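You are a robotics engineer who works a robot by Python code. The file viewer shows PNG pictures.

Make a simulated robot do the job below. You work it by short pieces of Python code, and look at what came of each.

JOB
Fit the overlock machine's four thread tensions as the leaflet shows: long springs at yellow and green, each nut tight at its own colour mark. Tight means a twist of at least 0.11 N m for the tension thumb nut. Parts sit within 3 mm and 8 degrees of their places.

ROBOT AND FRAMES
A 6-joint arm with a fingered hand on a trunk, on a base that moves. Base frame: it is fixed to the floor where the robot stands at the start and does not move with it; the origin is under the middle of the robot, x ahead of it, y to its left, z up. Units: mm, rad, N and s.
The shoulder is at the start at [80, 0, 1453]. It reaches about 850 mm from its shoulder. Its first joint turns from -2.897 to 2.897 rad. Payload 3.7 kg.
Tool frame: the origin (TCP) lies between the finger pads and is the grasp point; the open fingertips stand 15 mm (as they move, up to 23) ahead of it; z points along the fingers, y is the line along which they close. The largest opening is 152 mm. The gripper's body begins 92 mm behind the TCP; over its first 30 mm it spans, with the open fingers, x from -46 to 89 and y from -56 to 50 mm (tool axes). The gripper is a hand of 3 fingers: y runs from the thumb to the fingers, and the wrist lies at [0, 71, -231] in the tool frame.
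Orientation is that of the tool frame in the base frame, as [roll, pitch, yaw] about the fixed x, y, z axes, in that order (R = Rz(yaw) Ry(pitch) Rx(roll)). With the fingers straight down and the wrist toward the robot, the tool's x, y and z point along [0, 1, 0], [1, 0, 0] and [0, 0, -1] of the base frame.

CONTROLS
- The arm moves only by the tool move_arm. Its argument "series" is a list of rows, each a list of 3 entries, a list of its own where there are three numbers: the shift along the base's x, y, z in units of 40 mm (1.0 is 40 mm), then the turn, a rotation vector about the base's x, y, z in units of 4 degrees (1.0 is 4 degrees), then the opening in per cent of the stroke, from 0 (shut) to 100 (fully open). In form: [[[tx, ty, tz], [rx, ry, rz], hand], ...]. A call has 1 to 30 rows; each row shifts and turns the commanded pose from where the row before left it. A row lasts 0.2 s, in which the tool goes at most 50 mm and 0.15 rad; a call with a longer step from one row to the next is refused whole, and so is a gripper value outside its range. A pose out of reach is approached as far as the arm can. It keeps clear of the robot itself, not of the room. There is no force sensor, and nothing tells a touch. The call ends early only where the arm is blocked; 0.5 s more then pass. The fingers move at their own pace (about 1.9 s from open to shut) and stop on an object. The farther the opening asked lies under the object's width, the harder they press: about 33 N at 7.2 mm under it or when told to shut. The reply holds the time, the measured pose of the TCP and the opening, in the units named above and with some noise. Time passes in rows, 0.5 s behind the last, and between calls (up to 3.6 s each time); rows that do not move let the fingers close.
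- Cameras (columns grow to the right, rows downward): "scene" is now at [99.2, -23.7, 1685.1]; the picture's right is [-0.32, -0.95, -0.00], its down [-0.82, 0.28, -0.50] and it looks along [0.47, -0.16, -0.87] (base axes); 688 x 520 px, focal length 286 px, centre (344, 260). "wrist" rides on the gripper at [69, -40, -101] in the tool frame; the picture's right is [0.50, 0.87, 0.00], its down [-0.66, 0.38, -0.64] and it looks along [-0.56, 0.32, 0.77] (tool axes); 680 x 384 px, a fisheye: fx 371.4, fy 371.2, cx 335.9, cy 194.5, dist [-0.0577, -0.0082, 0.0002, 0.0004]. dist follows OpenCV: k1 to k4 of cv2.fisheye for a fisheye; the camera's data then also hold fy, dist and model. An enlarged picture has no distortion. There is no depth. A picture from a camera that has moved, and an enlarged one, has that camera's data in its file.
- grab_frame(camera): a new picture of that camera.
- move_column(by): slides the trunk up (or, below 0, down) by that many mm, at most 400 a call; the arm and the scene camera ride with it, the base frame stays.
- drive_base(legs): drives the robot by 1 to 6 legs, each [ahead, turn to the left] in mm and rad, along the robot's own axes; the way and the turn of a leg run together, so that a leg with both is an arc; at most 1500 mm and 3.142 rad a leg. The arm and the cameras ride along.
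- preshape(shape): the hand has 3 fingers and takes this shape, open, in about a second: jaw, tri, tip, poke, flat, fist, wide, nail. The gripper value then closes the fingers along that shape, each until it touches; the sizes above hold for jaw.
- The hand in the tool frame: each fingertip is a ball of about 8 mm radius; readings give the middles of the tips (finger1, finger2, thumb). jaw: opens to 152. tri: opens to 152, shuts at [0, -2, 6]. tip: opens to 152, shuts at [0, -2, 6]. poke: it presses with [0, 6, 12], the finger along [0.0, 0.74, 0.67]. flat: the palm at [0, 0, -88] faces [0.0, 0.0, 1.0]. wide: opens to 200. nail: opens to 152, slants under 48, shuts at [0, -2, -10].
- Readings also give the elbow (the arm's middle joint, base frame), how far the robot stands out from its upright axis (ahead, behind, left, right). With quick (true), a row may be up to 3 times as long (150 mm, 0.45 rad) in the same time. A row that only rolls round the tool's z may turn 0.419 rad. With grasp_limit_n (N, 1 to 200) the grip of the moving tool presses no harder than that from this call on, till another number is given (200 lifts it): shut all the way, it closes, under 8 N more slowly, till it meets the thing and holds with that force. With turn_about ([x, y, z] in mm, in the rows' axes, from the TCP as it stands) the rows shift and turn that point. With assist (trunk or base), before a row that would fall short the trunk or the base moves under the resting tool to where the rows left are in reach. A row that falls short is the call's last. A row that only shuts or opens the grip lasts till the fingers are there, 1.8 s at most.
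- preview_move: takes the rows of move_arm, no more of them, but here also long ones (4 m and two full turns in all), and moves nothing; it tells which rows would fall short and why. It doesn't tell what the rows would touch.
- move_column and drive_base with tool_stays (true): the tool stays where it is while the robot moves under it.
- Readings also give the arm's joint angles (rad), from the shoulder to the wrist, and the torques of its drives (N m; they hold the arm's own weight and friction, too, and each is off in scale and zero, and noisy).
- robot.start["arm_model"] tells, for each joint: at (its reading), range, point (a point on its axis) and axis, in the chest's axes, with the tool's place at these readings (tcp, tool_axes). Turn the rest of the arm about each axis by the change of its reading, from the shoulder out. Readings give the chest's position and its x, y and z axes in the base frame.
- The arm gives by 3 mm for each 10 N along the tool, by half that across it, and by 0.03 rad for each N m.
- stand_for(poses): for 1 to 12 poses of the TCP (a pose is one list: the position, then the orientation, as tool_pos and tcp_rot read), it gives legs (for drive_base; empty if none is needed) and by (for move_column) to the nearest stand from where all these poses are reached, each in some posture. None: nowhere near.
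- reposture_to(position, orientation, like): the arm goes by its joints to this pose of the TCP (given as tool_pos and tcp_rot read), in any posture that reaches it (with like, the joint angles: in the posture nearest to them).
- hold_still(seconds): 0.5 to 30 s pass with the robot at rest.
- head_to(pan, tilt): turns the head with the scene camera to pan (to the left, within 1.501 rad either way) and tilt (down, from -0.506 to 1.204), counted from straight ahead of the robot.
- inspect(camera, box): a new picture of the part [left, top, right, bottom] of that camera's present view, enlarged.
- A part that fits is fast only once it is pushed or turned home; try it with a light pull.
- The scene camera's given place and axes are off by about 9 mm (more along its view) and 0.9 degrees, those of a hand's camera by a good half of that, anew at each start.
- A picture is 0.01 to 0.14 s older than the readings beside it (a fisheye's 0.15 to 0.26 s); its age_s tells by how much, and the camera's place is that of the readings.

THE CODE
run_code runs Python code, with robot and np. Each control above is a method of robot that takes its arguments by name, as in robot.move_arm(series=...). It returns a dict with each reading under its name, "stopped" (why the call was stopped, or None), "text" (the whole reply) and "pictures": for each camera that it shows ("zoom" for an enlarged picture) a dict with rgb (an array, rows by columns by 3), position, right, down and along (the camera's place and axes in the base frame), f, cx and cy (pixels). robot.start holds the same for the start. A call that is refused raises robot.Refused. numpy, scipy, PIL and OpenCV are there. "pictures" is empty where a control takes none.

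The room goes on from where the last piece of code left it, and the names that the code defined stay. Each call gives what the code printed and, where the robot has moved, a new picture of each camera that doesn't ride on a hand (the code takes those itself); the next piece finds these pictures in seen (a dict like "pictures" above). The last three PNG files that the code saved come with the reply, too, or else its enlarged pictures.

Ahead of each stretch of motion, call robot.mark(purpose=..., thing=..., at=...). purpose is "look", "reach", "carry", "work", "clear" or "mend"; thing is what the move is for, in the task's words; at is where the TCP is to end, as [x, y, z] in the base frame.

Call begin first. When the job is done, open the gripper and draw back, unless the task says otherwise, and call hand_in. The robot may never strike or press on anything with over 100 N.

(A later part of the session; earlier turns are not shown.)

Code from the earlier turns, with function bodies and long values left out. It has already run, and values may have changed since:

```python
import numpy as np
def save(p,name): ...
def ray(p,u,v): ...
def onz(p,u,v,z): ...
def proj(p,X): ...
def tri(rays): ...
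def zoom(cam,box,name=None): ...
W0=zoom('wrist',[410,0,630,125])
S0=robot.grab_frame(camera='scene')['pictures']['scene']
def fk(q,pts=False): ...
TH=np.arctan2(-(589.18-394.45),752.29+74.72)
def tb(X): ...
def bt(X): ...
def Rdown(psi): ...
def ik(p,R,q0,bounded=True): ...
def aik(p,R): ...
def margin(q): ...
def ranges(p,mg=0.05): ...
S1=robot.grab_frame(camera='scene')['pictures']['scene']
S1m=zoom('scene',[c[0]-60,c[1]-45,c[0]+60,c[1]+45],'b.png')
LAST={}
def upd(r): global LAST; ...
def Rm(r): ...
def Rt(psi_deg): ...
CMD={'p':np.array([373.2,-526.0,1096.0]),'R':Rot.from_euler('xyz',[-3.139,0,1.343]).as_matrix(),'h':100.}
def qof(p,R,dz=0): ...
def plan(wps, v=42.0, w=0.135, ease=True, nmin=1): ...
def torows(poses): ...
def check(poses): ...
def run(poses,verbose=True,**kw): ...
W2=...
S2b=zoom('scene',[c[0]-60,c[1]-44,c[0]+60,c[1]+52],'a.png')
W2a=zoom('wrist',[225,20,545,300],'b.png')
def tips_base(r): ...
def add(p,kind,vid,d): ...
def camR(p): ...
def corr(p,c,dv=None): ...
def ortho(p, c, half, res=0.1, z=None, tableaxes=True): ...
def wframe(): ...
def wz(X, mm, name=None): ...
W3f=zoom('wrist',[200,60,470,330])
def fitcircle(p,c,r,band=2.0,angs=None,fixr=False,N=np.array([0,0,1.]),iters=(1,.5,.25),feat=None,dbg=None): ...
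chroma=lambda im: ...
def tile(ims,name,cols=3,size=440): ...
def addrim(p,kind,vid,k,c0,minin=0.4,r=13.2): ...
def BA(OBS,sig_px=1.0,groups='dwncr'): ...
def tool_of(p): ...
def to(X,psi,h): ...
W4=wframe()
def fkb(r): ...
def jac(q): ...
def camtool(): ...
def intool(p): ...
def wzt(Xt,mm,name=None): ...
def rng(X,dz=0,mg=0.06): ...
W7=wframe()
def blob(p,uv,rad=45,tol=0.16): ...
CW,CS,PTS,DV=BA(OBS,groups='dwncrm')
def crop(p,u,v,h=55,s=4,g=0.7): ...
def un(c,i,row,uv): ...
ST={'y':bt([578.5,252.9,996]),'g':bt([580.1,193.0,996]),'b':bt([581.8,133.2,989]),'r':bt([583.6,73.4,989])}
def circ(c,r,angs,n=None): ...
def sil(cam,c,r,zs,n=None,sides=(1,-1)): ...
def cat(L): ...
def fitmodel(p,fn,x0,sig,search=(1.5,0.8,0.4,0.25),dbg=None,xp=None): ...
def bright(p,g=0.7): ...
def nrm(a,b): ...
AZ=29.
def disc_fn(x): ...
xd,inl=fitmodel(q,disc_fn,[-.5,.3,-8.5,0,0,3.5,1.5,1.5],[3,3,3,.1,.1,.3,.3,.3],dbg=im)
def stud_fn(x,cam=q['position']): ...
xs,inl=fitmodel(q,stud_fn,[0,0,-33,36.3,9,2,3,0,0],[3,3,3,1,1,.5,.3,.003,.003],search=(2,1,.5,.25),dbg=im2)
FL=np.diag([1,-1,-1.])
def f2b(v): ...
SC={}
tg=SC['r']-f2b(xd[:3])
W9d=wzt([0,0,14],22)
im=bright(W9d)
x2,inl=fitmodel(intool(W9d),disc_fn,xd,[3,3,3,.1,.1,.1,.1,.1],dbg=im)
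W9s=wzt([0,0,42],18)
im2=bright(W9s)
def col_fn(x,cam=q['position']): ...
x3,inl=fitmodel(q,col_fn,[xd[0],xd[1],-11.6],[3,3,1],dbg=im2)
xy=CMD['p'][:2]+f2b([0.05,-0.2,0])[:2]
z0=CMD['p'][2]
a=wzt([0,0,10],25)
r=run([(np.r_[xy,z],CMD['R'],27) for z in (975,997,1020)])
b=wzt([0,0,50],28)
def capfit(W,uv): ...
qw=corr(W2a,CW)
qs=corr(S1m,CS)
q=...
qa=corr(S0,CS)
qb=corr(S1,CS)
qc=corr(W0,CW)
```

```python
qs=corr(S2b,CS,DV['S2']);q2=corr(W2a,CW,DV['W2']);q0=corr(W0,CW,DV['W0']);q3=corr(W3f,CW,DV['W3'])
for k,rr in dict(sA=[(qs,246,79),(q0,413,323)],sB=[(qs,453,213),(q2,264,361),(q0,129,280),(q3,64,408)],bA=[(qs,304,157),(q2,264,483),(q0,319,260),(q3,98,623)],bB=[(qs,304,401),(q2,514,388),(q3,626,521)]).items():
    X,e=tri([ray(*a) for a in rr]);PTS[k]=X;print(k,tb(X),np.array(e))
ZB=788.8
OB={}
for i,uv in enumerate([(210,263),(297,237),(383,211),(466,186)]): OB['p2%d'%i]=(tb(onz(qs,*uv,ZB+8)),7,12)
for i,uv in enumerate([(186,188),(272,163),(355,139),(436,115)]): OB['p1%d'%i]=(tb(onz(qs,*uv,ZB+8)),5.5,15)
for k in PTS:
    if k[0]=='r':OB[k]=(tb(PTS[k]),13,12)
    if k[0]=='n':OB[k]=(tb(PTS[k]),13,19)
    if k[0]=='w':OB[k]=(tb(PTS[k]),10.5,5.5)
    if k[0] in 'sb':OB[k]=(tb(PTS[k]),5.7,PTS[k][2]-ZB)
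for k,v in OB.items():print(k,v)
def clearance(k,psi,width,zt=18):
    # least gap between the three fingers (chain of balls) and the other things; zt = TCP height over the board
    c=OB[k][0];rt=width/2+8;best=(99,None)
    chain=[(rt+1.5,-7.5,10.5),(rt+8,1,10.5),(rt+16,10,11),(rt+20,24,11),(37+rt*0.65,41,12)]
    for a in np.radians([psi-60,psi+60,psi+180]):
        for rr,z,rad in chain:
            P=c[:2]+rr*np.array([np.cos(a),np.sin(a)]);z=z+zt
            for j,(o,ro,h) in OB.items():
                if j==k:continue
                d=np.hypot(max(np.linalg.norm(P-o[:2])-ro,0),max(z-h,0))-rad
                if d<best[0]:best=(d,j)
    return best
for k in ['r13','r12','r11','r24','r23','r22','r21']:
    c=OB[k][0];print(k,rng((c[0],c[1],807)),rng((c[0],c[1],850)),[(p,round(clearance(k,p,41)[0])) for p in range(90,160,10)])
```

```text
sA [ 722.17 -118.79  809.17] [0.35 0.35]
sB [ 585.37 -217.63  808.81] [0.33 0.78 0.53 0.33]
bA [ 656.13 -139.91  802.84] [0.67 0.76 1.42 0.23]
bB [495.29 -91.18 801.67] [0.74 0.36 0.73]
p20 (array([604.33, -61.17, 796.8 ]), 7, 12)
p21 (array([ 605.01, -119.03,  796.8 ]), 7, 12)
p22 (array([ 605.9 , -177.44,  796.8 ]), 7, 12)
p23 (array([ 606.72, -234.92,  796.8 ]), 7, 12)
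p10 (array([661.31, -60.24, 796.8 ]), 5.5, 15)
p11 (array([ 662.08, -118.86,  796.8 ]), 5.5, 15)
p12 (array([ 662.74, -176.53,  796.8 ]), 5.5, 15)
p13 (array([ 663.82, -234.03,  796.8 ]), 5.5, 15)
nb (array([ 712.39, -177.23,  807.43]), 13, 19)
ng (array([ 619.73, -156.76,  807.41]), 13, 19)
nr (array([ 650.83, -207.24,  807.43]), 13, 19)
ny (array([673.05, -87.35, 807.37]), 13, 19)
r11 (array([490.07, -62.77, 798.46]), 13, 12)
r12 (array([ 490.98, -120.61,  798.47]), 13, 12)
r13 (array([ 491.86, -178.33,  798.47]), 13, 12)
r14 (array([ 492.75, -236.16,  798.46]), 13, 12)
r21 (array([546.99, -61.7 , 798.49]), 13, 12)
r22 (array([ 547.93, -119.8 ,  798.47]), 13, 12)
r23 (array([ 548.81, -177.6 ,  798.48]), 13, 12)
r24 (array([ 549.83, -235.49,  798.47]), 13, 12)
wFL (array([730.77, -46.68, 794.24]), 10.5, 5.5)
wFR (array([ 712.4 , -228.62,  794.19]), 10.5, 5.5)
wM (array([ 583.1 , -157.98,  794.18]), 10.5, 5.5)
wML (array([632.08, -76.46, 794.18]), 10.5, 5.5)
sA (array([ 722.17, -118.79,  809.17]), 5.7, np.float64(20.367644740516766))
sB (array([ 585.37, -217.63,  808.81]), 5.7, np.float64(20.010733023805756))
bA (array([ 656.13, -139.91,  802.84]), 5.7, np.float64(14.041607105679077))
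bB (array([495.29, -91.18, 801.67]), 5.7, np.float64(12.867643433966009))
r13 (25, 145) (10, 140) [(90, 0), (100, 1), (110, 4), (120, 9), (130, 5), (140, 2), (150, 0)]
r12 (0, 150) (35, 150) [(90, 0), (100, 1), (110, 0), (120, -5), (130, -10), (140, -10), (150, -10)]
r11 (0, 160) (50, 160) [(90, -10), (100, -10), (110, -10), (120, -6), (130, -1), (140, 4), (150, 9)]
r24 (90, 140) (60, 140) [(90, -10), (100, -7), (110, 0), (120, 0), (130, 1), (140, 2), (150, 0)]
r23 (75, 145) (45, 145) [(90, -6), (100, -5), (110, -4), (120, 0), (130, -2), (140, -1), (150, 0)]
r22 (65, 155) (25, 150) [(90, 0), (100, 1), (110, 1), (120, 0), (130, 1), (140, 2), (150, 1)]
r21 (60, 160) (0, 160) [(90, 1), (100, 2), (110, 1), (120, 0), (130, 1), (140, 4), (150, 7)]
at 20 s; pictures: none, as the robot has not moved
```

```python
def psi_now(): y=CMD['R'][:,1];return np.degrees(np.arctan2(y[1],y[0])-TH)%360
def T(x,y,z): return bt([x,y,z])
def safe_run(ps,mg=0.03,**kw):
    c=check(ps)
    if min(c)<mg: raise RuntimeError(('margin',c))
    r=run(ps,**kw)
    if r['stopped']: raise RuntimeError(r['text'])
    return r
def b2f(X): return FL@CMD['R'].T@(np.array(X)-CMD['p'])
BOFF=np.array([0.2,1.4,1.0])   # board parts: BA position minus commanded coordinates
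HD=23.5
def fit_disc_board(X):
    x0=b2f(X);wframe();p=wzt(x0*[1,-1,-1],20);im=bright(p);q=intool(p)
    fn=lambda x:circ(x[:3],13,np.arange(0,360,5))
    x,inl=fitmodel(q,fn,x0,[4,4,0.8],search=(3,1.5,.6,.25),dbg=im)
    return x,inl,im
def goto_disc(k,psi):
    X=PTS[k]-BOFF;X[2]=797.0;t=tb(X);p=tb(CMD['p']);ps0=psi_now()
    robot.mark(purpose='reach',thing='tension disc',at=[float(X[0]),float(X[1]),807.])
    w=[]
    if p[1]>100: w.append((T(572,60,1030),Rt(ps0),HD))
    w+=[(T(545,-35,1012),Rt(ps0+0.25*(psi-ps0)),HD),(T(t[0]+5,min(t[1]+15,-68),890),Rt(psi),HD),(T(t[0],t[1],835),Rt(psi),HD)]
    safe_run(plan(w,v=46))
    x,inl,im=fit_disc_board(X);Xm=CMD['p']+f2b(x);print('disc',x,inl,'vs map',Xm-X)
    return Xm,inl,im
def grab_disc(Xm,z=805.9):
    R=CMD['R'];xy=Xm[:2]
    r=safe_run([(np.r_[xy,820],R,HD),(np.r_[xy,810],R,HD),(np.r_[xy,z],R,HD),(np.r_[xy,z],R,HD)]+[(np.r_[xy,z],R,0)]*3,grasp_limit_n=6)
    print(r['fingertips'],r['joint torques']);wframe();p=wzt([0,0,9],18);im=bright(p)
    x,inl=fitmodel(intool(p),disc_fn,[-.4,-.6,-9.5,0,0,3.5,1.8,1.8],[3,3,2,.1,.1,.05,.1,.1],search=(2,1,.5,.25),dbg=im);print('in hand',x[:3],x[3:5]*57.3,inl)
    return x,inl,im
Xm,inl,im=goto_disc('r13',120)
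ims=[im]
if inl>0.7:
    xd,inl,im=grab_disc(Xm);ims.append(im)
tile(ims,'a.png',2,680)
```

```text
t 22.3 tcp(table) [ 492.11 -177.64  836.5 ] err [0.6  2.02 1.5 ] mrad [ 5.36  1.6  -3.76] w 35.5 chest [  70.3   -8.9 1452.1] stopped None
disc [  1.1   -0.18 -37.62] 0.9583333333333334 vs map [-1.11 -0.14  0.38]
t 24.3 tcp(table) [ 490.54 -179.24  807.5 ] err [-0.19  0.96  1.6 ] mrad [ 3.15  1.99 -0.76] w 20.3 chest [  69.4   -8.4 1453.2] stopped None
[[15.7, 9.2, 5.9], [-17.7, 10.2, 7.7], [0.4, -18.4, 5.0]] [1.18, 8.26, 1.88, 5.38, -0.46, 0.56, 0.29]
in hand [ -1.1   -0.5  -10.09] [ 0.58 -0.14] 0.7938144329896907
at 24 s; pictures: scene, a.png
```

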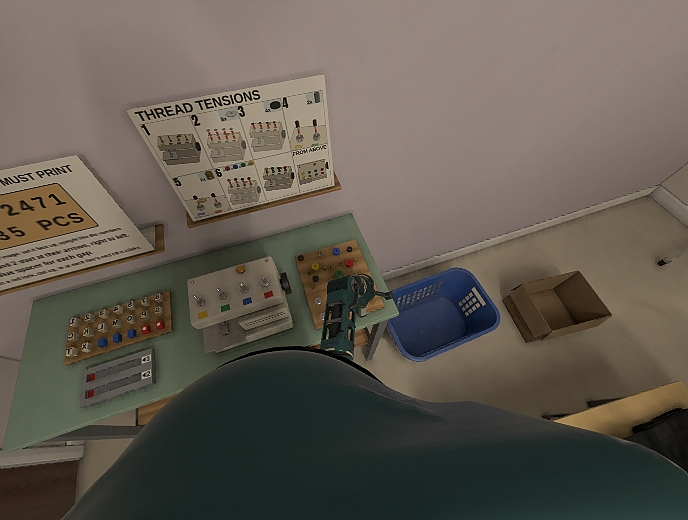

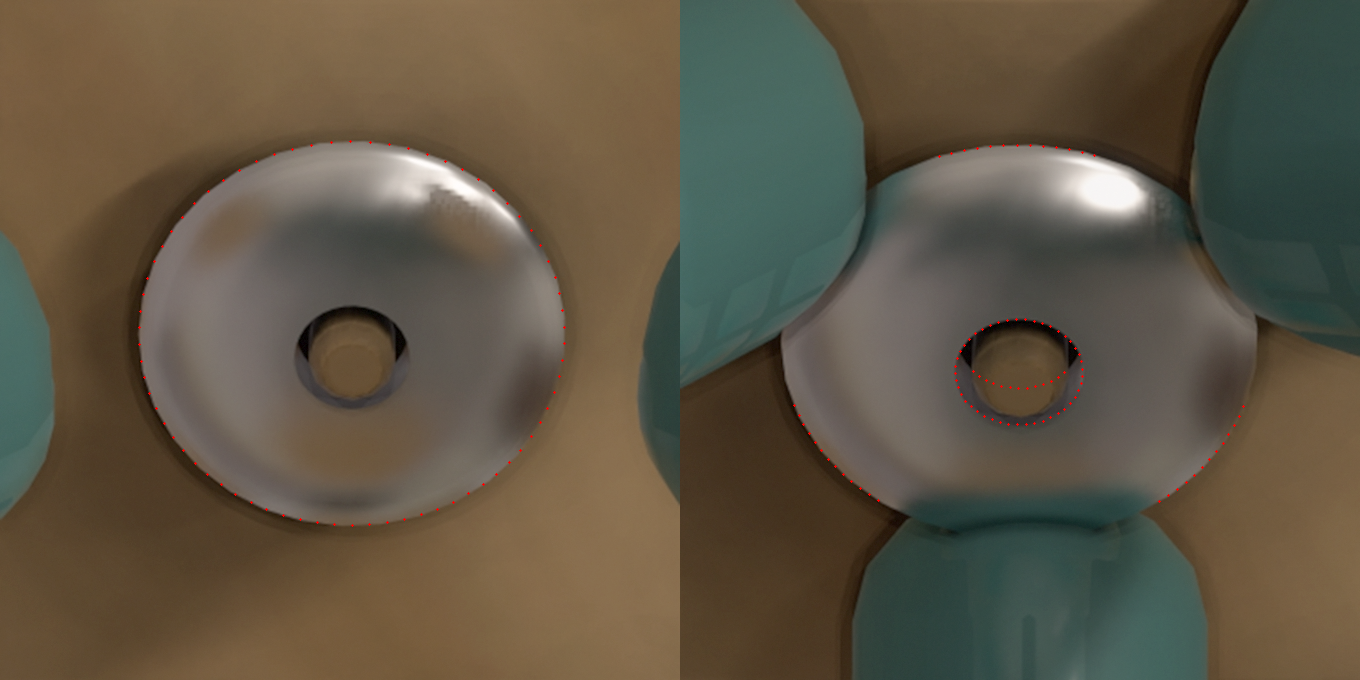

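```python
for k in 'ygbr':
    if k!='r': SC[k]=ST[k]+[0.3,-0.45,-2.0]
SC['r'][2]=987.0
LS={'y':42.8,'g':42.8,'b':35.8,'r':35.8};CN=dict(y='yellow',g='green',b='blue',r='red')
def carry(k,xd,thing,psi=130,gap=35.0,zend=966.,**kw):
    p=tb(CMD['p']);ps0=psi_now();R=CMD['R'];P0=CMD['p'].copy();h=CMD['h']
    tg=SC[k]-Rt(psi)@FL@np.array([xd[0],xd[1],0])+[0,0,gap];t=tb(tg)
    robot.mark(purpose='carry',thing='%s to the %s stud'%(thing,CN[k]),at=[float(tg[0]),float(tg[1]),float(zend)])
    pre=[(P0+[0,0,z],R,h) for z in (6,14,32)]
    sv=dict(CMD);CMD['p']=pre[-1][0]
    m=lambda a:Rt(ps0+a*(psi-ps0))
    w=[(T(p[0]+0.15*(t[0]-p[0]),min(p[1]+25,-62),920),m(.3),h),(T(p[0]+0.6*(t[0]-p[0]),-45,1005),m(.8),h),(T(t[0]-5,35,max(t[2],1026)+4),m(1),h),(tg,m(1),h)]
    ps=plan(w,v=46,ease=False);CMD.update(sv)
    last=ps[-1];ps=ps[:-1]+[((ps[-2][0]+2*last[0])/3,last[1],h),last]
    return safe_run(pre+ps,**kw)
def fit_disc_hand(x0):
    p=wzt([0,0,9.5],16);im=bright(p)
    x,inl=fitmodel(intool(p),disc_fn,x0,[3,3,2,.1,.1,.03,.05,.05],search=(2,1,.5,.25),dbg=im,xp=[-.4,-.8,-9.8,0,0,3.5,1.8,1.8]);print('in hand',x[:3],x[3:5]*57.3,'inl',round(inl,2));return x,inl,im
def fit_stud(k,stack,tipang=100):
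    x0=b2f(SC[k]);L=LS[k];p=wzt((x0-[0,0,L*0.45])*[1,-1,-1],26);q=intool(p);im=bright(p);cam=q['position']
    def fn(x):
        c=x[:3];C=[circ(c,1.95,AZ+np.arange(-tipang,tipang+1,6))]
        if stack=='collar': C+=[circ(c-[0,0,L],8.8,AZ+np.arange(-150,151,6)),sil(cam,c,3,np.arange(-L+3,-14,1.5))]
        if stack=='disc1': C+=[circ(c+[x[3],x[4],-L+1.8],13,AZ+np.arange(-120,121,5)),sil(cam,c,3,np.arange(-L+7,-14,1.5))]
        if stack=='disc2': C+=[circ(c+[x[3],x[4],-L+5.4],13,AZ+np.r_[np.arange(-130,-60,5),np.arange(65,131,5)]),sil(cam,c,3,np.arange(-L+11,-14,1.5))]
        if stack=='washer': C+=[sil(cam,c,3,np.arange(-L+16,-14,1.))]
        return cat(C)
    x,inl=fitmodel(q,fn,np.r_[x0,0,0],[3,3,0.3,.3,.3],search=(2,1,.5,.25),dbg=im);X=CMD['p']+f2b(x[:3])
    print('stud',k,x,'inl',round(inl,2),'vs known',X-SC[k]);return X,inl,im
carry('b',xd,'tension disc');print(LAST['gripper_width']);wframe()
xd,i1,im1=fit_disc_hand(xd);Xs,i2,im2=fit_stud('b','collar');tile([im1,im2],'a.png',2,680)
```

```text
t 27.6 tcp(table) [ 582.39  132.71 1023.4 ] err [0.91 0.79 1.4 ] mrad [ 2.32  1.17 -0.29] w 19.3 chest [  70.    -8.7 1452.2] stopped None
19.3
in hand [ -1.26  -1.2  -10.03] [-1.05  0.82] inl 1.0
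stud b [  0.43  -1.41 -34.3    0.     0.  ] inl 0.79 vs known [-1.77  0.12  0.7 ]
at 28 s; pictures: scene, a.png
```

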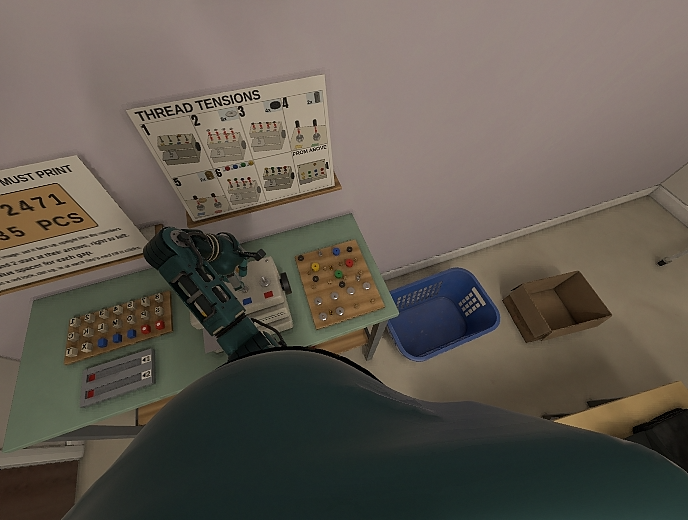

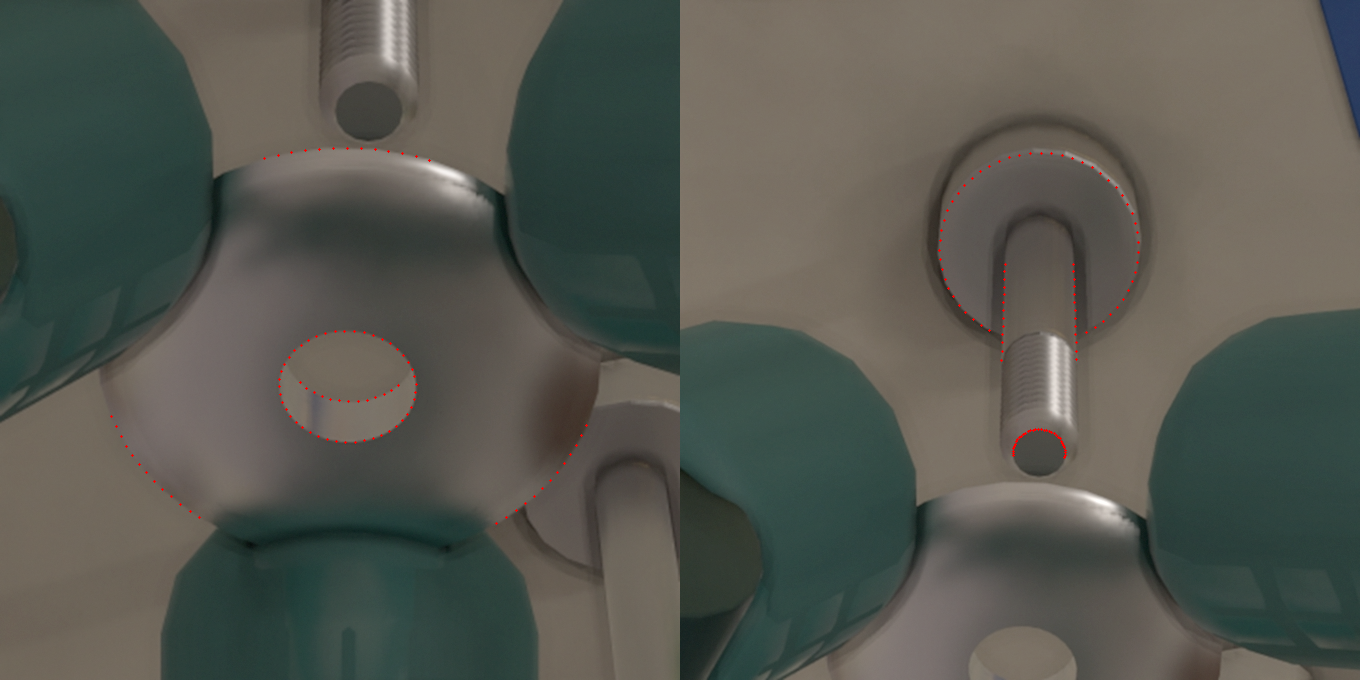

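```python
def entry(k,Xs,xd,stack,under=2.3):
    tg=Xs-f2b(xd[:3]);R=CMD['R']
    safe_run([(np.r_[tg[:2],tg[2]+dz],R,0) for dz in (14,6,under+1,under)],verbose=False)
    wframe();x0=b2f(Xs);L=LS[k];p=wzt((x0-[0,0,15])*[1,-1,-1],26);q=intool(p);im=bright(p);cam=q['position']
    def fn(x):
        c=x[:3];C=[circ(c,1.95,AZ+180+np.arange(-70,71,7))]
        if stack=='collar': C+=[circ(c-[0,0,L],8.8,AZ+np.arange(-130,131,6)),sil(cam,c,3,np.arange(-L+3,-23,1.5))]
        if stack=='disc1': C+=[circ(c+[x[3],x[4],-L+1.8],13,AZ+np.arange(-60,61,5)),sil(cam,c,3,np.arange(-L+5,-22,1.))]
        return cat(C)
    x,inl=fitmodel(q,fn,np.r_[x0,0,0],[3,3,0.4,.3,.3],search=(1.5,.8,.4,.25),dbg=im)
    d=x[:2]-xd[:2];print('entry offset',d,'tip z',round(x[2],1),'inl',round(inl,2));return d,inl,im
def seat(k,d,zrel,thing,hopen=HD,up=True):
    xy=CMD['p'][:2]+f2b([d[0],d[1],0])[:2];z0=CMD['p'][2];R=CMD['R']
    n=int(np.ceil((z0-7-zrel)/9));zs=[z0-1.5,z0-4,z0-7]+list(np.linspace(z0-7,zrel,n+1)[1:])
    r=safe_run([(np.r_[xy,z],R,0) for z in zs]);wframe();a=bright(wzt([0,0,10],25))
    zu=SC[k][2]+33
    robot.mark(purpose='clear',thing=thing,at=[float(xy[0]),float(xy[1]),float(zu)])
    r=safe_run([(np.r_[xy,zrel],R,hopen)]*2+[(np.r_[xy,z],R,hopen) for z in (zrel+8,(zrel+8+zu)/2,zu)])
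    wframe();b=bright(wzt([0,0,52],28));return [a,b]
SC['b'][:2]=Xs[:2]
d,inl,im=entry('b',Xs,xd,'collar');ims=[im]
if inl>0.5 and np.linalg.norm(d)<1.2: ims+=seat('b',d,965.5,'tension disc')
tile(ims,'a.png',3,460)
```

```text
entry offset [0.7  1.36] tip z -9.9 inl 0.95
at 29 s; pictures: scene, a.png
```

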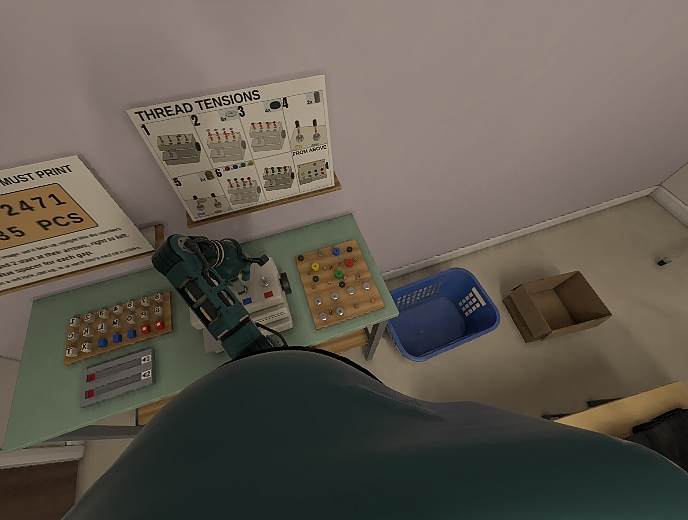

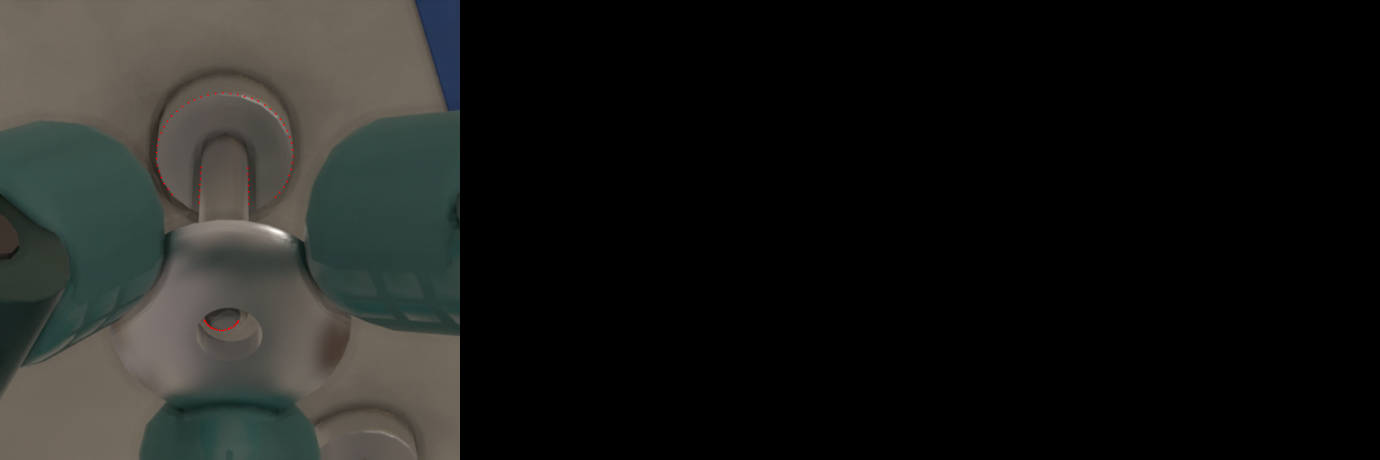

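```python
print(LAST['time_s'],np.array(LAST['tool_pos'])-CMD['p'])
wframe()
xd2,i1,im1=fit_disc_hand(xd)
p=wzt([0,0,10],7);im2=bright(p)
p=wzt([0,0,46],14);q=intool(p);im3=bright(p);cam=q['position']
for z0 in (-12.3,-10):
    x,inl=fitmodel(q,lambda x:cat([circ(x[:3]-[0,0,35.8],8.8,AZ+np.arange(-130,131,4)),sil(cam,x[:3],3,np.arange(-33,-24,1.5))]),[-.6,0,z0],[3,3,3],dbg=im3);print(x,inl)
tile([im1,im2,im3],'a.png',3,460)
```

```text
28.9 [0.52 1.56 1.47]
in hand [ -1.31  -1.28 -10.09] [-1.39  0.44] inl 0.96
[ -0.66   0.12 -10.24] 0.9358974358974359
[ -0.65   0.12 -10.22] 0.9358974358974359
at 29 s; pictures: a.png
```

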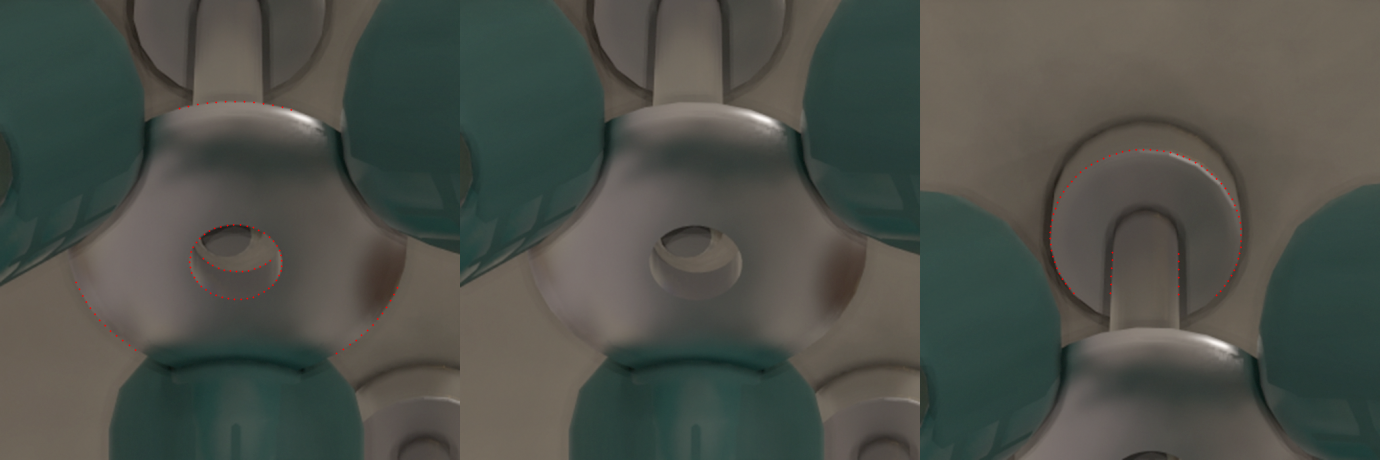

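```python
ims=seat('b',np.array([-0.45,0.75]),965.5,'tension disc');tile(ims,'a.png',2,680)
wframe();
```

```text
t 30.8 tcp(table) [580.97 131.76 966.2 ] err [0.18 1.23 0.7 ] mrad [ 3.21  1.62 -0.29] w 19.4 chest [  69.8   -8.9 1452.2] stopped None
t 33.0 tcp(table) [ 581.11  131.59 1021.8 ] err [0.28 1.03 1.8 ] mrad [ 2.78 -4.2   1.71] w 33.7 chest [  69.8   -8.8 1452.2] stopped None
at 33 s; pictures: scene, a.png
```

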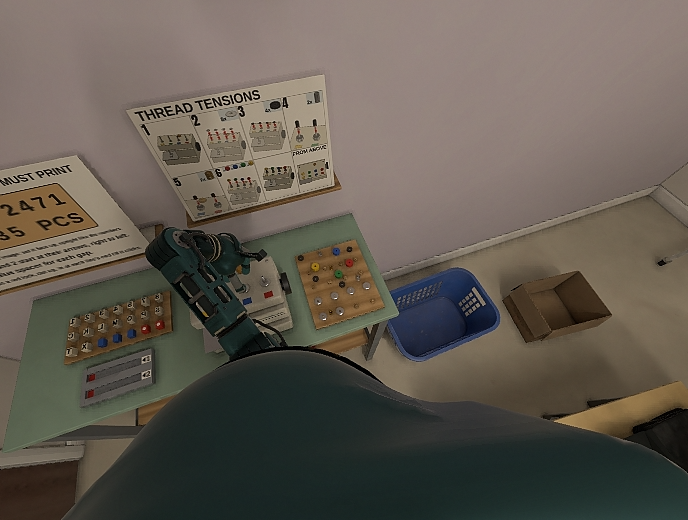

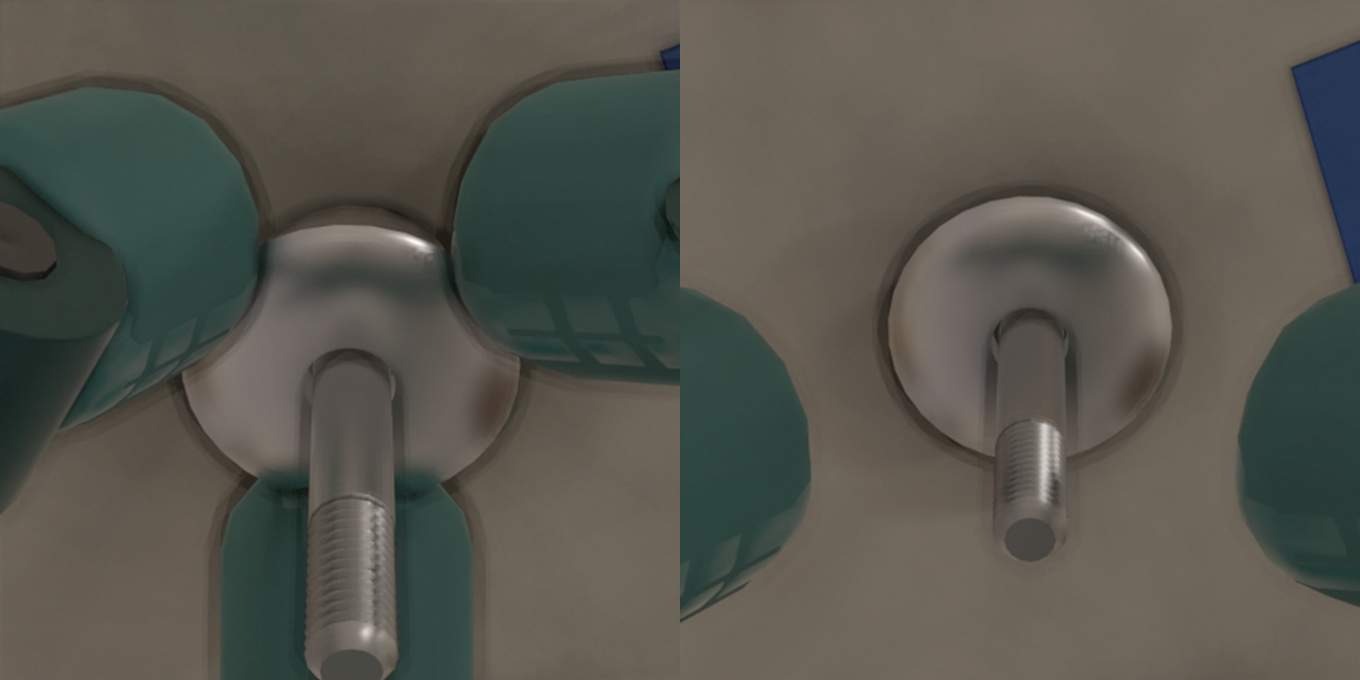

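```python
SC['b'][:2]=(CMD['p']+f2b(xd[:3]))[:2]
for k in 'br':SC[k][2]=987.4
for k in 'yg':SC[k][2]=994.4;SC[k][:2]+=[-0.9,-0.2]
def settle(ps): return ps+[ps[-1]]
def goto_disc(k,psi):
    X=PTS[k]-BOFF;X[2]=797.0;t=tb(X);p=tb(CMD['p']);ps0=psi_now()
    robot.mark(purpose='reach',thing='tension disc',at=[float(X[0]),float(X[1]),807.])
    w=[]
    if p[1]>100: w.append((T(572,60,1028),Rt(ps0),HD))
    w+=[(T(545,-35,1012),Rt(ps0+0.25*(psi-ps0)),HD),(T(t[0]+5,min(t[1]+15,-68),890),Rt(psi),HD),(T(t[0],t[1],835),Rt(psi),HD)]
    safe_run(settle(plan(w,v=46)))
    x,inl,im=fit_disc_board(X);Xm=CMD['p']+f2b(x);print('disc',x,inl,'vs map',Xm-X)
    return Xm,inl,im
def carry(k,xd,thing,psi=130,gap=35.0,zend=966.,**kw):
    p=tb(CMD['p']);ps0=psi_now();R=CMD['R'];P0=CMD['p'].copy();h=CMD['h']
    tg=SC[k]-Rt(psi)@FL@np.array([xd[0],xd[1],0])+[0,0,gap];t=tb(tg)
    robot.mark(purpose='carry',thing='%s to the %s stud'%(thing,CN[k]),at=[float(tg[0]),float(tg[1]),float(zend)])
    pre=[(P0+[0,0,z],R,h) for z in (6,14,32)]
    sv=dict(CMD);CMD['p']=pre[-1][0]
    m=lambda a:Rt(ps0+a*(psi-ps0))
    w=[(T(p[0]+0.15*(t[0]-p[0]),min(p[1]+25,-62),920),m(.4),h),(T(p[0]+0.6*(t[0]-p[0]),-45,1005),m(.85),h),(T(t[0]-5,35,max(t[2],1026)+3),m(1),h),(tg,m(1),h)]
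    ps=plan(w,v=46,ease=False);CMD.update(sv)
    last=ps[-1];ps=ps[:-1]+[((ps[-2][0]+2*last[0])/3,last[1],h),last,last]
    return safe_run(pre+ps,**kw)
def stud_model(k,stack,cam,z,near=False,tipang=100):
    L=LS[k]
    def fn(x):
        c=np.array([x[0],x[1],z]);top=-22 if near else -14
        C=[circ(c,1.95,AZ+180+np.arange(-70,71,7) if near else AZ+np.arange(-tipang,tipang+1,6))]
        if stack=='collar': C+=[circ(c-[0,0,L],8.8,AZ+np.arange(-130,131,6)),sil(cam,c,3,np.arange(-L+3,top,1.5))]
        if stack=='disc1': C+=[circ(c+[x[2],x[3],-L+1.8],13,AZ+np.arange(-60,61,5)),sil(cam,c,3,np.arange(-L+5,top,1.))]
        if stack=='disc2': C+=[sil(cam,c,3,np.arange(-L+9,top,1.))]
        if stack=='washer': C+=[sil(cam,c,3,np.arange(-L+15,top,1.))]
        return cat(C)
    return fn
def fit_stud(k,stack,tipang=100):
    x0=b2f(SC[k]);L=LS[k];p=wzt((x0-[0,0,L*0.45])*[1,-1,-1],26);q=intool(p);im=bright(p)
    x,inl=fitmodel(q,stud_model(k,stack,q['position'],x0[2],tipang=tipang),np.r_[x0[:2],0,0],[3,3,.3,.3],search=(2,1,.5,.25),dbg=im);X=CMD['p']+f2b([x[0],x[1],x0[2]])
    print('stud',k,x,'inl',round(inl,2),'vs known',X-SC[k]);return X,inl,im
def entry(k,Xs,xd,stack,under=2.3):
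    tg=Xs-f2b(xd[:3]);R=CMD['R']
    safe_run([(np.r_[tg[:2],tg[2]+dz],R,0) for dz in (14,6,under+.7,under)],verbose=False)
    wframe();x0=b2f(Xs);p=wzt((x0-[0,0,15])*[1,-1,-1],26);q=intool(p);im=bright(p)
    x,inl=fitmodel(q,stud_model(k,stack,q['position'],x0[2],near=True),np.r_[x0[:2],0,0],[3,3,.3,.3],search=(1.5,.8,.4,.25),dbg=im)
    d=x[:2]-xd[:2];print('entry offset',d,'inl',round(inl,2));return d,inl,im
def do_disc(name,psi,k,stack,psis=130):
    global xd,Xs,d,Xm
    Xm,inl,im=goto_disc(name,psi);ims=[im]
    try:
        assert inl>0.7 and np.linalg.norm((Xm-PTS[name]+BOFF)[:2])<3
        xd,inl,im=grab_disc(Xm);ims.append(im)
        assert inl>0.55 and 17<LAST['gripper_width']<25 and np.abs(xd[3:5]).max()<0.08
        carry(k,xd,'tension disc',psi=psis);wframe()
        xd,i1,im1=fit_disc_hand(xd);Xs,i2,im2=fit_stud(k,stack);ims+=[im1,im2]
        assert i1>0.7 and i2>0.5 and np.abs(xd[3:5]).max()<0.08 and np.linalg.norm(Xs-SC[k])<3
        d,inl,im=entry(k,Xs,xd,stack);ims.append(im)
        assert inl>0.5 and np.linalg.norm(d)<1.4
        ims+=seat(k,d,965.5 if stack=='collar' else 968.3,'tension disc')
        SC[k][:2]=(CMD['p']+f2b(xd[:3]))[:2]
    finally:
        tile(ims,'a.png',4,350)
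print([(p,round(clearance('r12',p,35)[0]),clearance('r12',p,35)[1]) for p in range(70,130,10)])
do_disc('r12',95,'g','collar')
```

```text
[(70, 3, 'r22'), (80, 4, 'r13'), (90, 3, 'r13'), (100, 4, 'r13'), (110, 0, 'bB'), (120, -5, 'bB')]
t 35.4 tcp(table) [ 489.64 -120.89  836.4 ] err [-1.16  1.43  1.4 ] mrad [2.85 1.61 0.39] w 33.7 chest [  70.    -8.8 1452.2] stopped None
disc [  0.31   0.89 -43.79] 0.9444444444444444 vs map [-0.43 -0.84 -5.79]
t 37.4 tcp(table) [ 492.33 -121.39  808.5 ] err [1.77 1.17 2.6 ] mrad [-1.01 -2.89  2.39] w 18.9 chest [  69.9   -8.5 1452.2] stopped None
[[18.3, 9.7, 5.6], [-15.5, 8.5, 5.5], [-0.2, -17.9, 6.0]] [1.89, 6.83, 1.98, 4.64, -0.64, -0.11, 0.18]
in hand [  1.52  -1.88 -10.21] [-0.32 -0.34] 0.865979381443299
t 40.9 tcp(table) [ 583.07  193.08 1029.8 ] err [1.3  1.04 0.4 ] mrad [ 0.08  3.4  -5.29] w 16.8 chest [  69.8   -9.  1452.2] stopped None
in hand [  1.09  -2.81 -10.37] [0.95 0.47] inl 1.0
stud g [ 0.91 -1.81  0.    0.  ] inl 0.77 vs known [0.57 0.21 0.  ]
entry offset [ 0.04 -0.29] inl 0.8
t 44.2 tcp(table) [584.8  191.84 974.8 ] err [2.26 0.02 9.3 ] mrad [ 3.04 -7.42 -7.29] w 1.9 chest [  68.    -9.5 1452.7] stopped None
t 47.1 tcp(table) [ 581.43  191.76 1029.5 ] err [-1.04  0.72  2.1 ] mrad [-0.81  2.95 -5.29] w 37.7 chest [  70.3   -6.9 1452. ] stopped None
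at 47 s; pictures: scene, a.png
```

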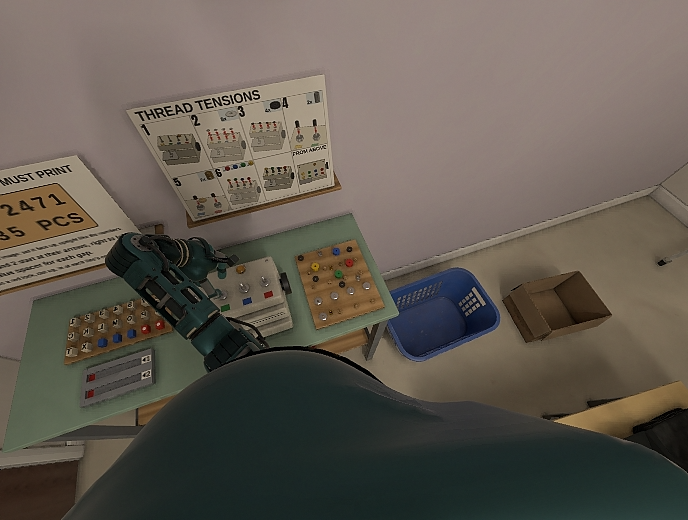

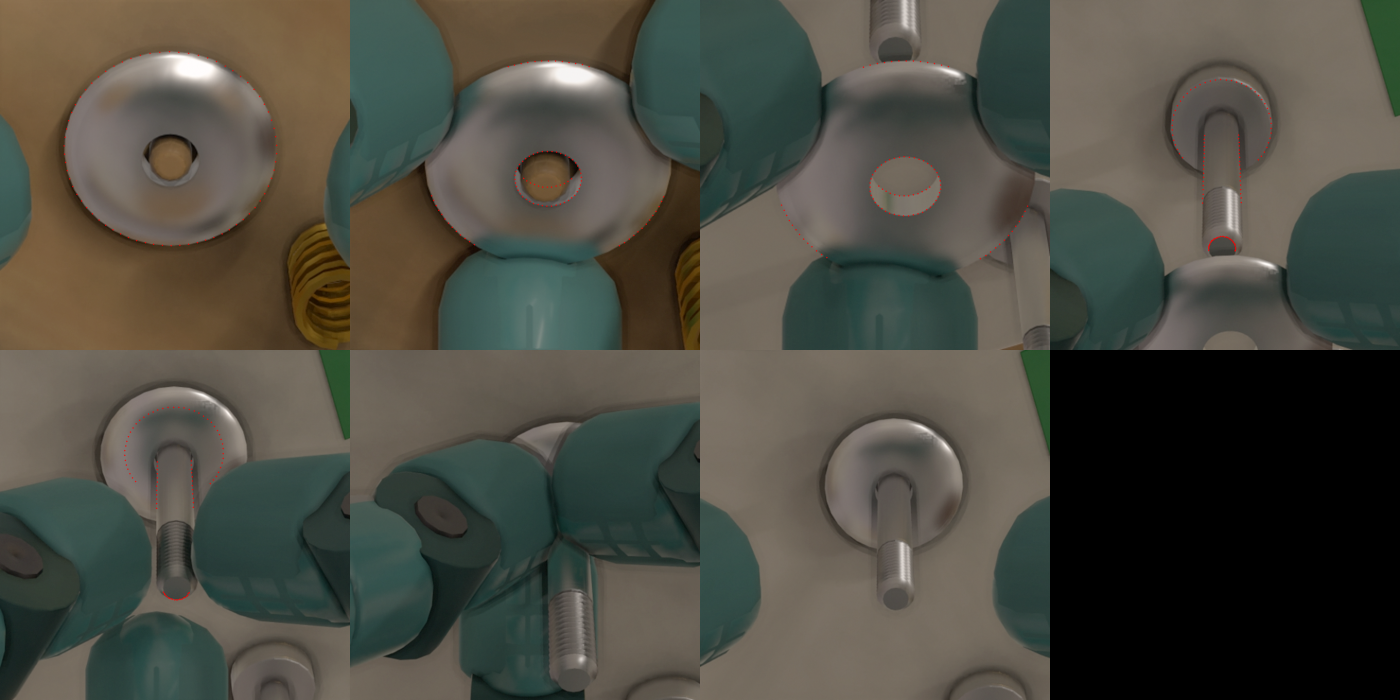

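```python
def rest():
    r=upd(robot.hold_still(seconds=0.5));return r
r=rest();print(np.array(r['tool_pos'])-CMD['p'])
wframe();print(tb(SC['g']),tb(SC['b']),tb(SC['r']))
Xs,i2,im2=fit_stud('g','disc1',180)
x0=b2f(Xs);p=wzt((x0-[0,0,41])*[1,-1,-1],18);im=bright(p)
x,inl=fitmodel(intool(p),lambda x:circ(x[:3],13,AZ+np.arange(-160,161,4),nrm(x[3],x[4])),np.r_[x0-[0,0,41],0,0],[3,3,3,.1,.1],dbg=im);print(x,x[3:]*57.3,inl,x0)
Xy,i3,im3=fit_stud('y','collar',180)
tile([im2,im,im3],'a.png',3,460)
```

```text
[-0.74  1.12  1.8 ]
[579.96 192.76 994.4 ] [581.27 132.26 987.4 ] [583.98  73.02 987.4 ]
stud g [ 1.18 -3.   -0.06  0.12] inl 0.93 vs known [-0.16  0.13  0.  ]
[  0.87  -3.03 -74.87   0.    -0.  ] [ 0.   -0.01] 1.0 [  1.18  -3.   -33.  ]
stud y [-36.17 -50.09   0.     0.  ] inl 0.7 vs known [0.24 0.76 0.  ]
at 48 s; pictures: scene, a.png
```

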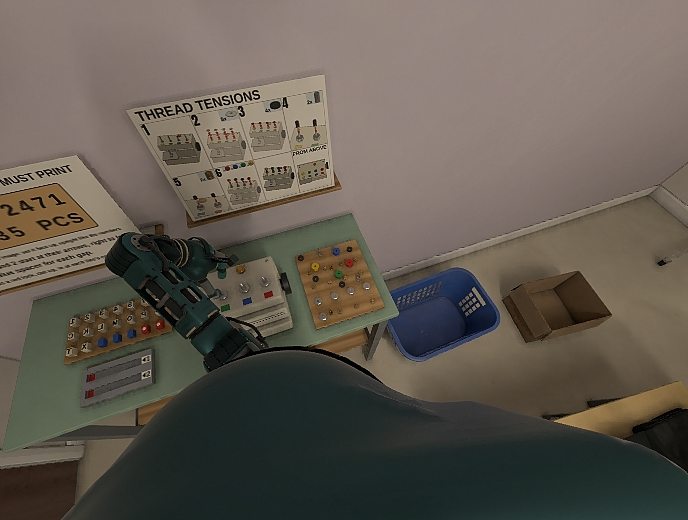

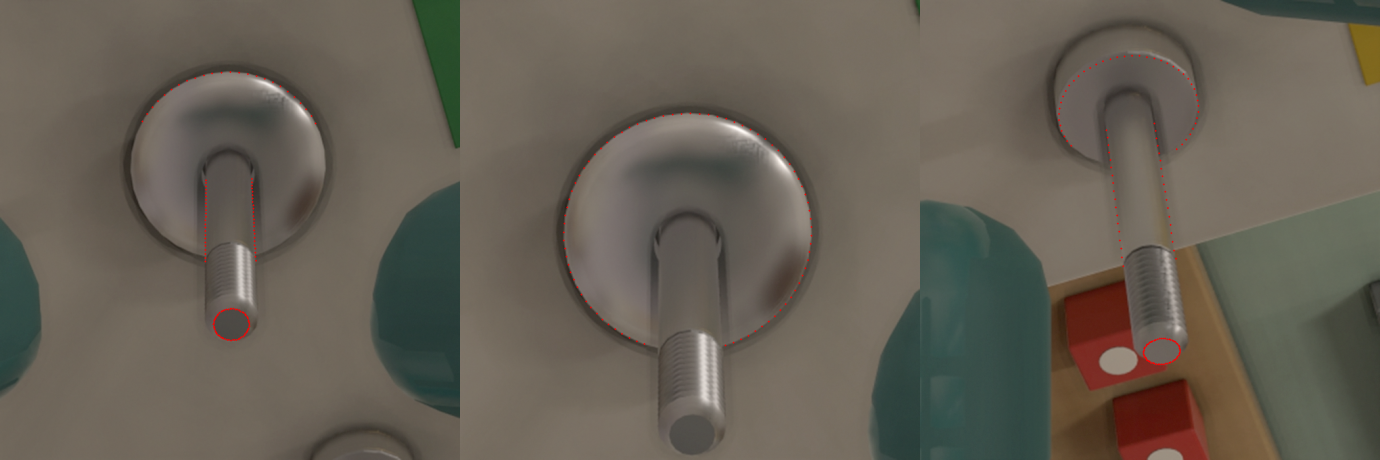

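```python
SC['y'][:2]=Xy[:2]
def goto_disc(k,psi):
    X=PTS[k]-BOFF;X[2]=797.0;t=tb(X);p=tb(CMD['p']);ps0=psi_now()
    robot.mark(purpose='reach',thing='tension disc',at=[float(X[0]),float(X[1]),807.])
    w=[]
    if p[1]>100: w.append((T(572,60,1028),Rt(ps0),HD))
    w+=[(T(545,-35,1012),Rt(ps0+0.25*(psi-ps0)),HD),(T(t[0]+5,min(t[1]+15,-68),890),Rt(psi),HD),(T(t[0],t[1],838),Rt(psi),HD)]
    ps=plan(w,v=46)+[(T(t[0],t[1],z),Rt(psi),HD) for z in (823,814,811)]
    safe_run(ps);rest()
    x,inl,im=fit_disc_board(X);Xm=CMD['p']+f2b(x);print('disc',x,inl,'vs map',Xm-X)
    return Xm,inl,im
def grab_disc(Xm,z=805.9):
    R=CMD['R'];xy=(Xm-f2b([0.2,-0.4,0]))[:2]
    r=safe_run([(np.r_[xy,808],R,HD),(np.r_[xy,z],R,HD)]+[(np.r_[xy,z],R,0)]*4,grasp_limit_n=4.5)
    print(r['fingertips'],r['joint torques']);wframe();p=wzt([0,0,9],18);im=bright(p)
    x,inl=fitmodel(intool(p),disc_fn,[-.4,-.6,-9.5,0,0,3.5,1.8,1.8],[3,3,2,.1,.1,.05,.1,.1],search=(2,1,.5,.25),dbg=im);print('in hand',x[:3],x[3:5]*57.3,inl)
    return x,inl,im
def carry(k,xd,thing,psi=130,gap=35.0,zend=966.,**kw):
    p=tb(CMD['p']);ps0=psi_now();R=CMD['R'];P0=CMD['p'].copy();h=CMD['h']
    tg=SC[k]-Rt(psi)@FL@np.array([xd[0],xd[1],0])+[0,0,gap];t=tb(tg)
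    robot.mark(purpose='carry',thing='%s to the %s stud'%(thing,CN[k]),at=[float(tg[0]),float(tg[1]),float(zend)])
    pre=[(P0+[0,0,z],R,h) for z in (6,14,32)]
    sv=dict(CMD);CMD['p']=pre[-1][0]
    m=lambda a:Rt(ps0+a*(psi-ps0))
    w=[(T(p[0]+0.15*(t[0]-p[0]),min(p[1]+25,-62),920),m(.4),h),(T(p[0]+0.6*(t[0]-p[0]),-45,1005),m(.85),h),(T(t[0]-5,35,max(t[2],1026)+3),m(1),h),(tg,m(1),h)]
    ps=plan(w,v=46,ease=False);CMD.update(sv)
    last=ps[-1];a=ps[-2][0];ps=ps[:-1]+[(last[0]+f*(a-last[0]),last[1],h) for f in (0.4,0.1,0.01,0)]
    return safe_run(pre+ps,**kw)
Xm,inl,im=goto_disc('r11',145);ims=[im]
if inl>0.7:
    xd,inl,im=grab_disc(Xm);ims.append(im)
tile(ims,'a.png',2,680)
```

```text
t 50.7 tcp(table) [489.96 -62.47 812.  ] err [0.16 1.72 1.  ] mrad [ 0.53  1.81 -3.09] w 37.7 chest [  70.5   -6.9 1452. ] stopped None
disc [  0.2   -1.13 -14.61] 0.9861111111111112 vs map [-0.9   0.71 -0.61]
t 53.4 tcp(table) [490.28 -62.08 807.7 ] err [1.05 1.47 1.8 ] mrad [ 1.85  0.31 -3.09] w 19.5 chest [  70.2   -6.8 1452. ] stopped None
[[15.9, 9.1, 6.0], [-16.1, 9.5, 5.9], [0.5, -17.6, 5.6]] [1.38, 5.82, 1.99, 5.65, -0.59, 0.42, 0.27]
in hand [  0.18  -1.06 -10.12] [0.43 0.11] 0.8969072164948454
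at 53 s; pictures: scene, a.png
```

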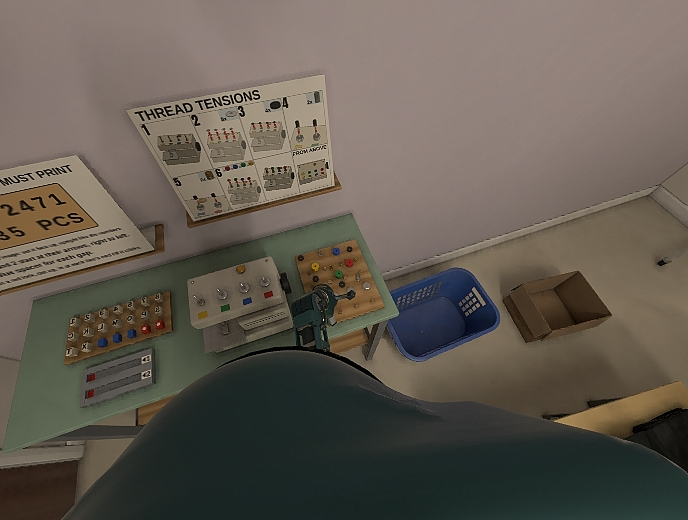

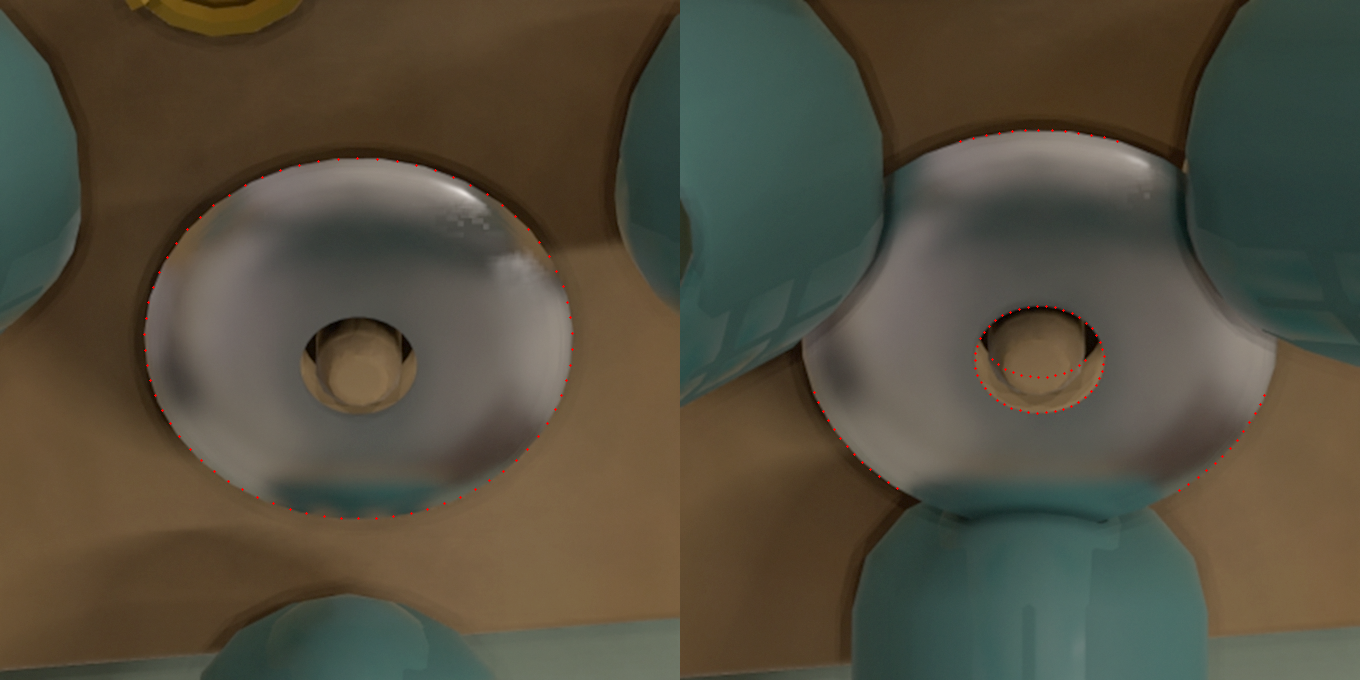

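```python
def place_disc(k,stack,psis=130):
    global xd,Xs,d
    ims=[]
    try:
        carry(k,xd,'tension disc',psi=psis);wframe()
        xd,i1,im1=fit_disc_hand(xd);Xs,i2,im2=fit_stud(k,stack);ims+=[im1,im2]
        assert i1>0.7 and i2>0.5 and np.abs(xd[3:5]).max()<0.08 and np.linalg.norm(Xs-SC[k])<3 and LAST['gripper_width']>15
        d,inl,im=entry(k,Xs,xd,stack);ims.append(im);print('width',LAST['gripper_width'])
        assert inl>0.5 and np.linalg.norm(d)<1.4 and LAST['gripper_width']>15
        ims+=seat(k,d,965.5 if stack=='collar' else 968.3,'tension disc')
        SC[k][:2]=(CMD['p']+f2b(xd[:3]))[:2]
    finally:
        tile(ims,'b.png',3,440)
place_disc('y','collar',135)
```

```text
t 57.3 tcp(table) [ 578.8   254.84 1030.3 ] err [0.38 2.52 0.9 ] mrad [ 2.08 -2.24 -1.55] w 20.1 chest [  70.4   -6.8 1452. ] stopped None
in hand [  0.2   -0.91 -10.2 ] [0.1  0.13] inl 1.0
stud y [ 0.33 -0.83  0.    0.  ] inl 0.8 vs known [-0.   -0.28  0.  ]
entry offset [-0.04 -0.34] inl 0.8
width 20.7
t 60.5 tcp(table) [578.75 253.29 966.8 ] err [0.2  0.84 1.3 ] mrad [ 2.08 -2.24 -1.55] w 20.6 chest [  70.5   -6.8 1452. ] stopped None
t 62.7 tcp(table) [ 578.26  252.35 1027.7 ] err [-0.5   0.04  0.3 ] mrad [ 3.13 -3.94 -1.55] w 36.0 chest [  70.3   -6.8 1452. ] stopped None
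at 63 s; pictures: scene, b.png
```

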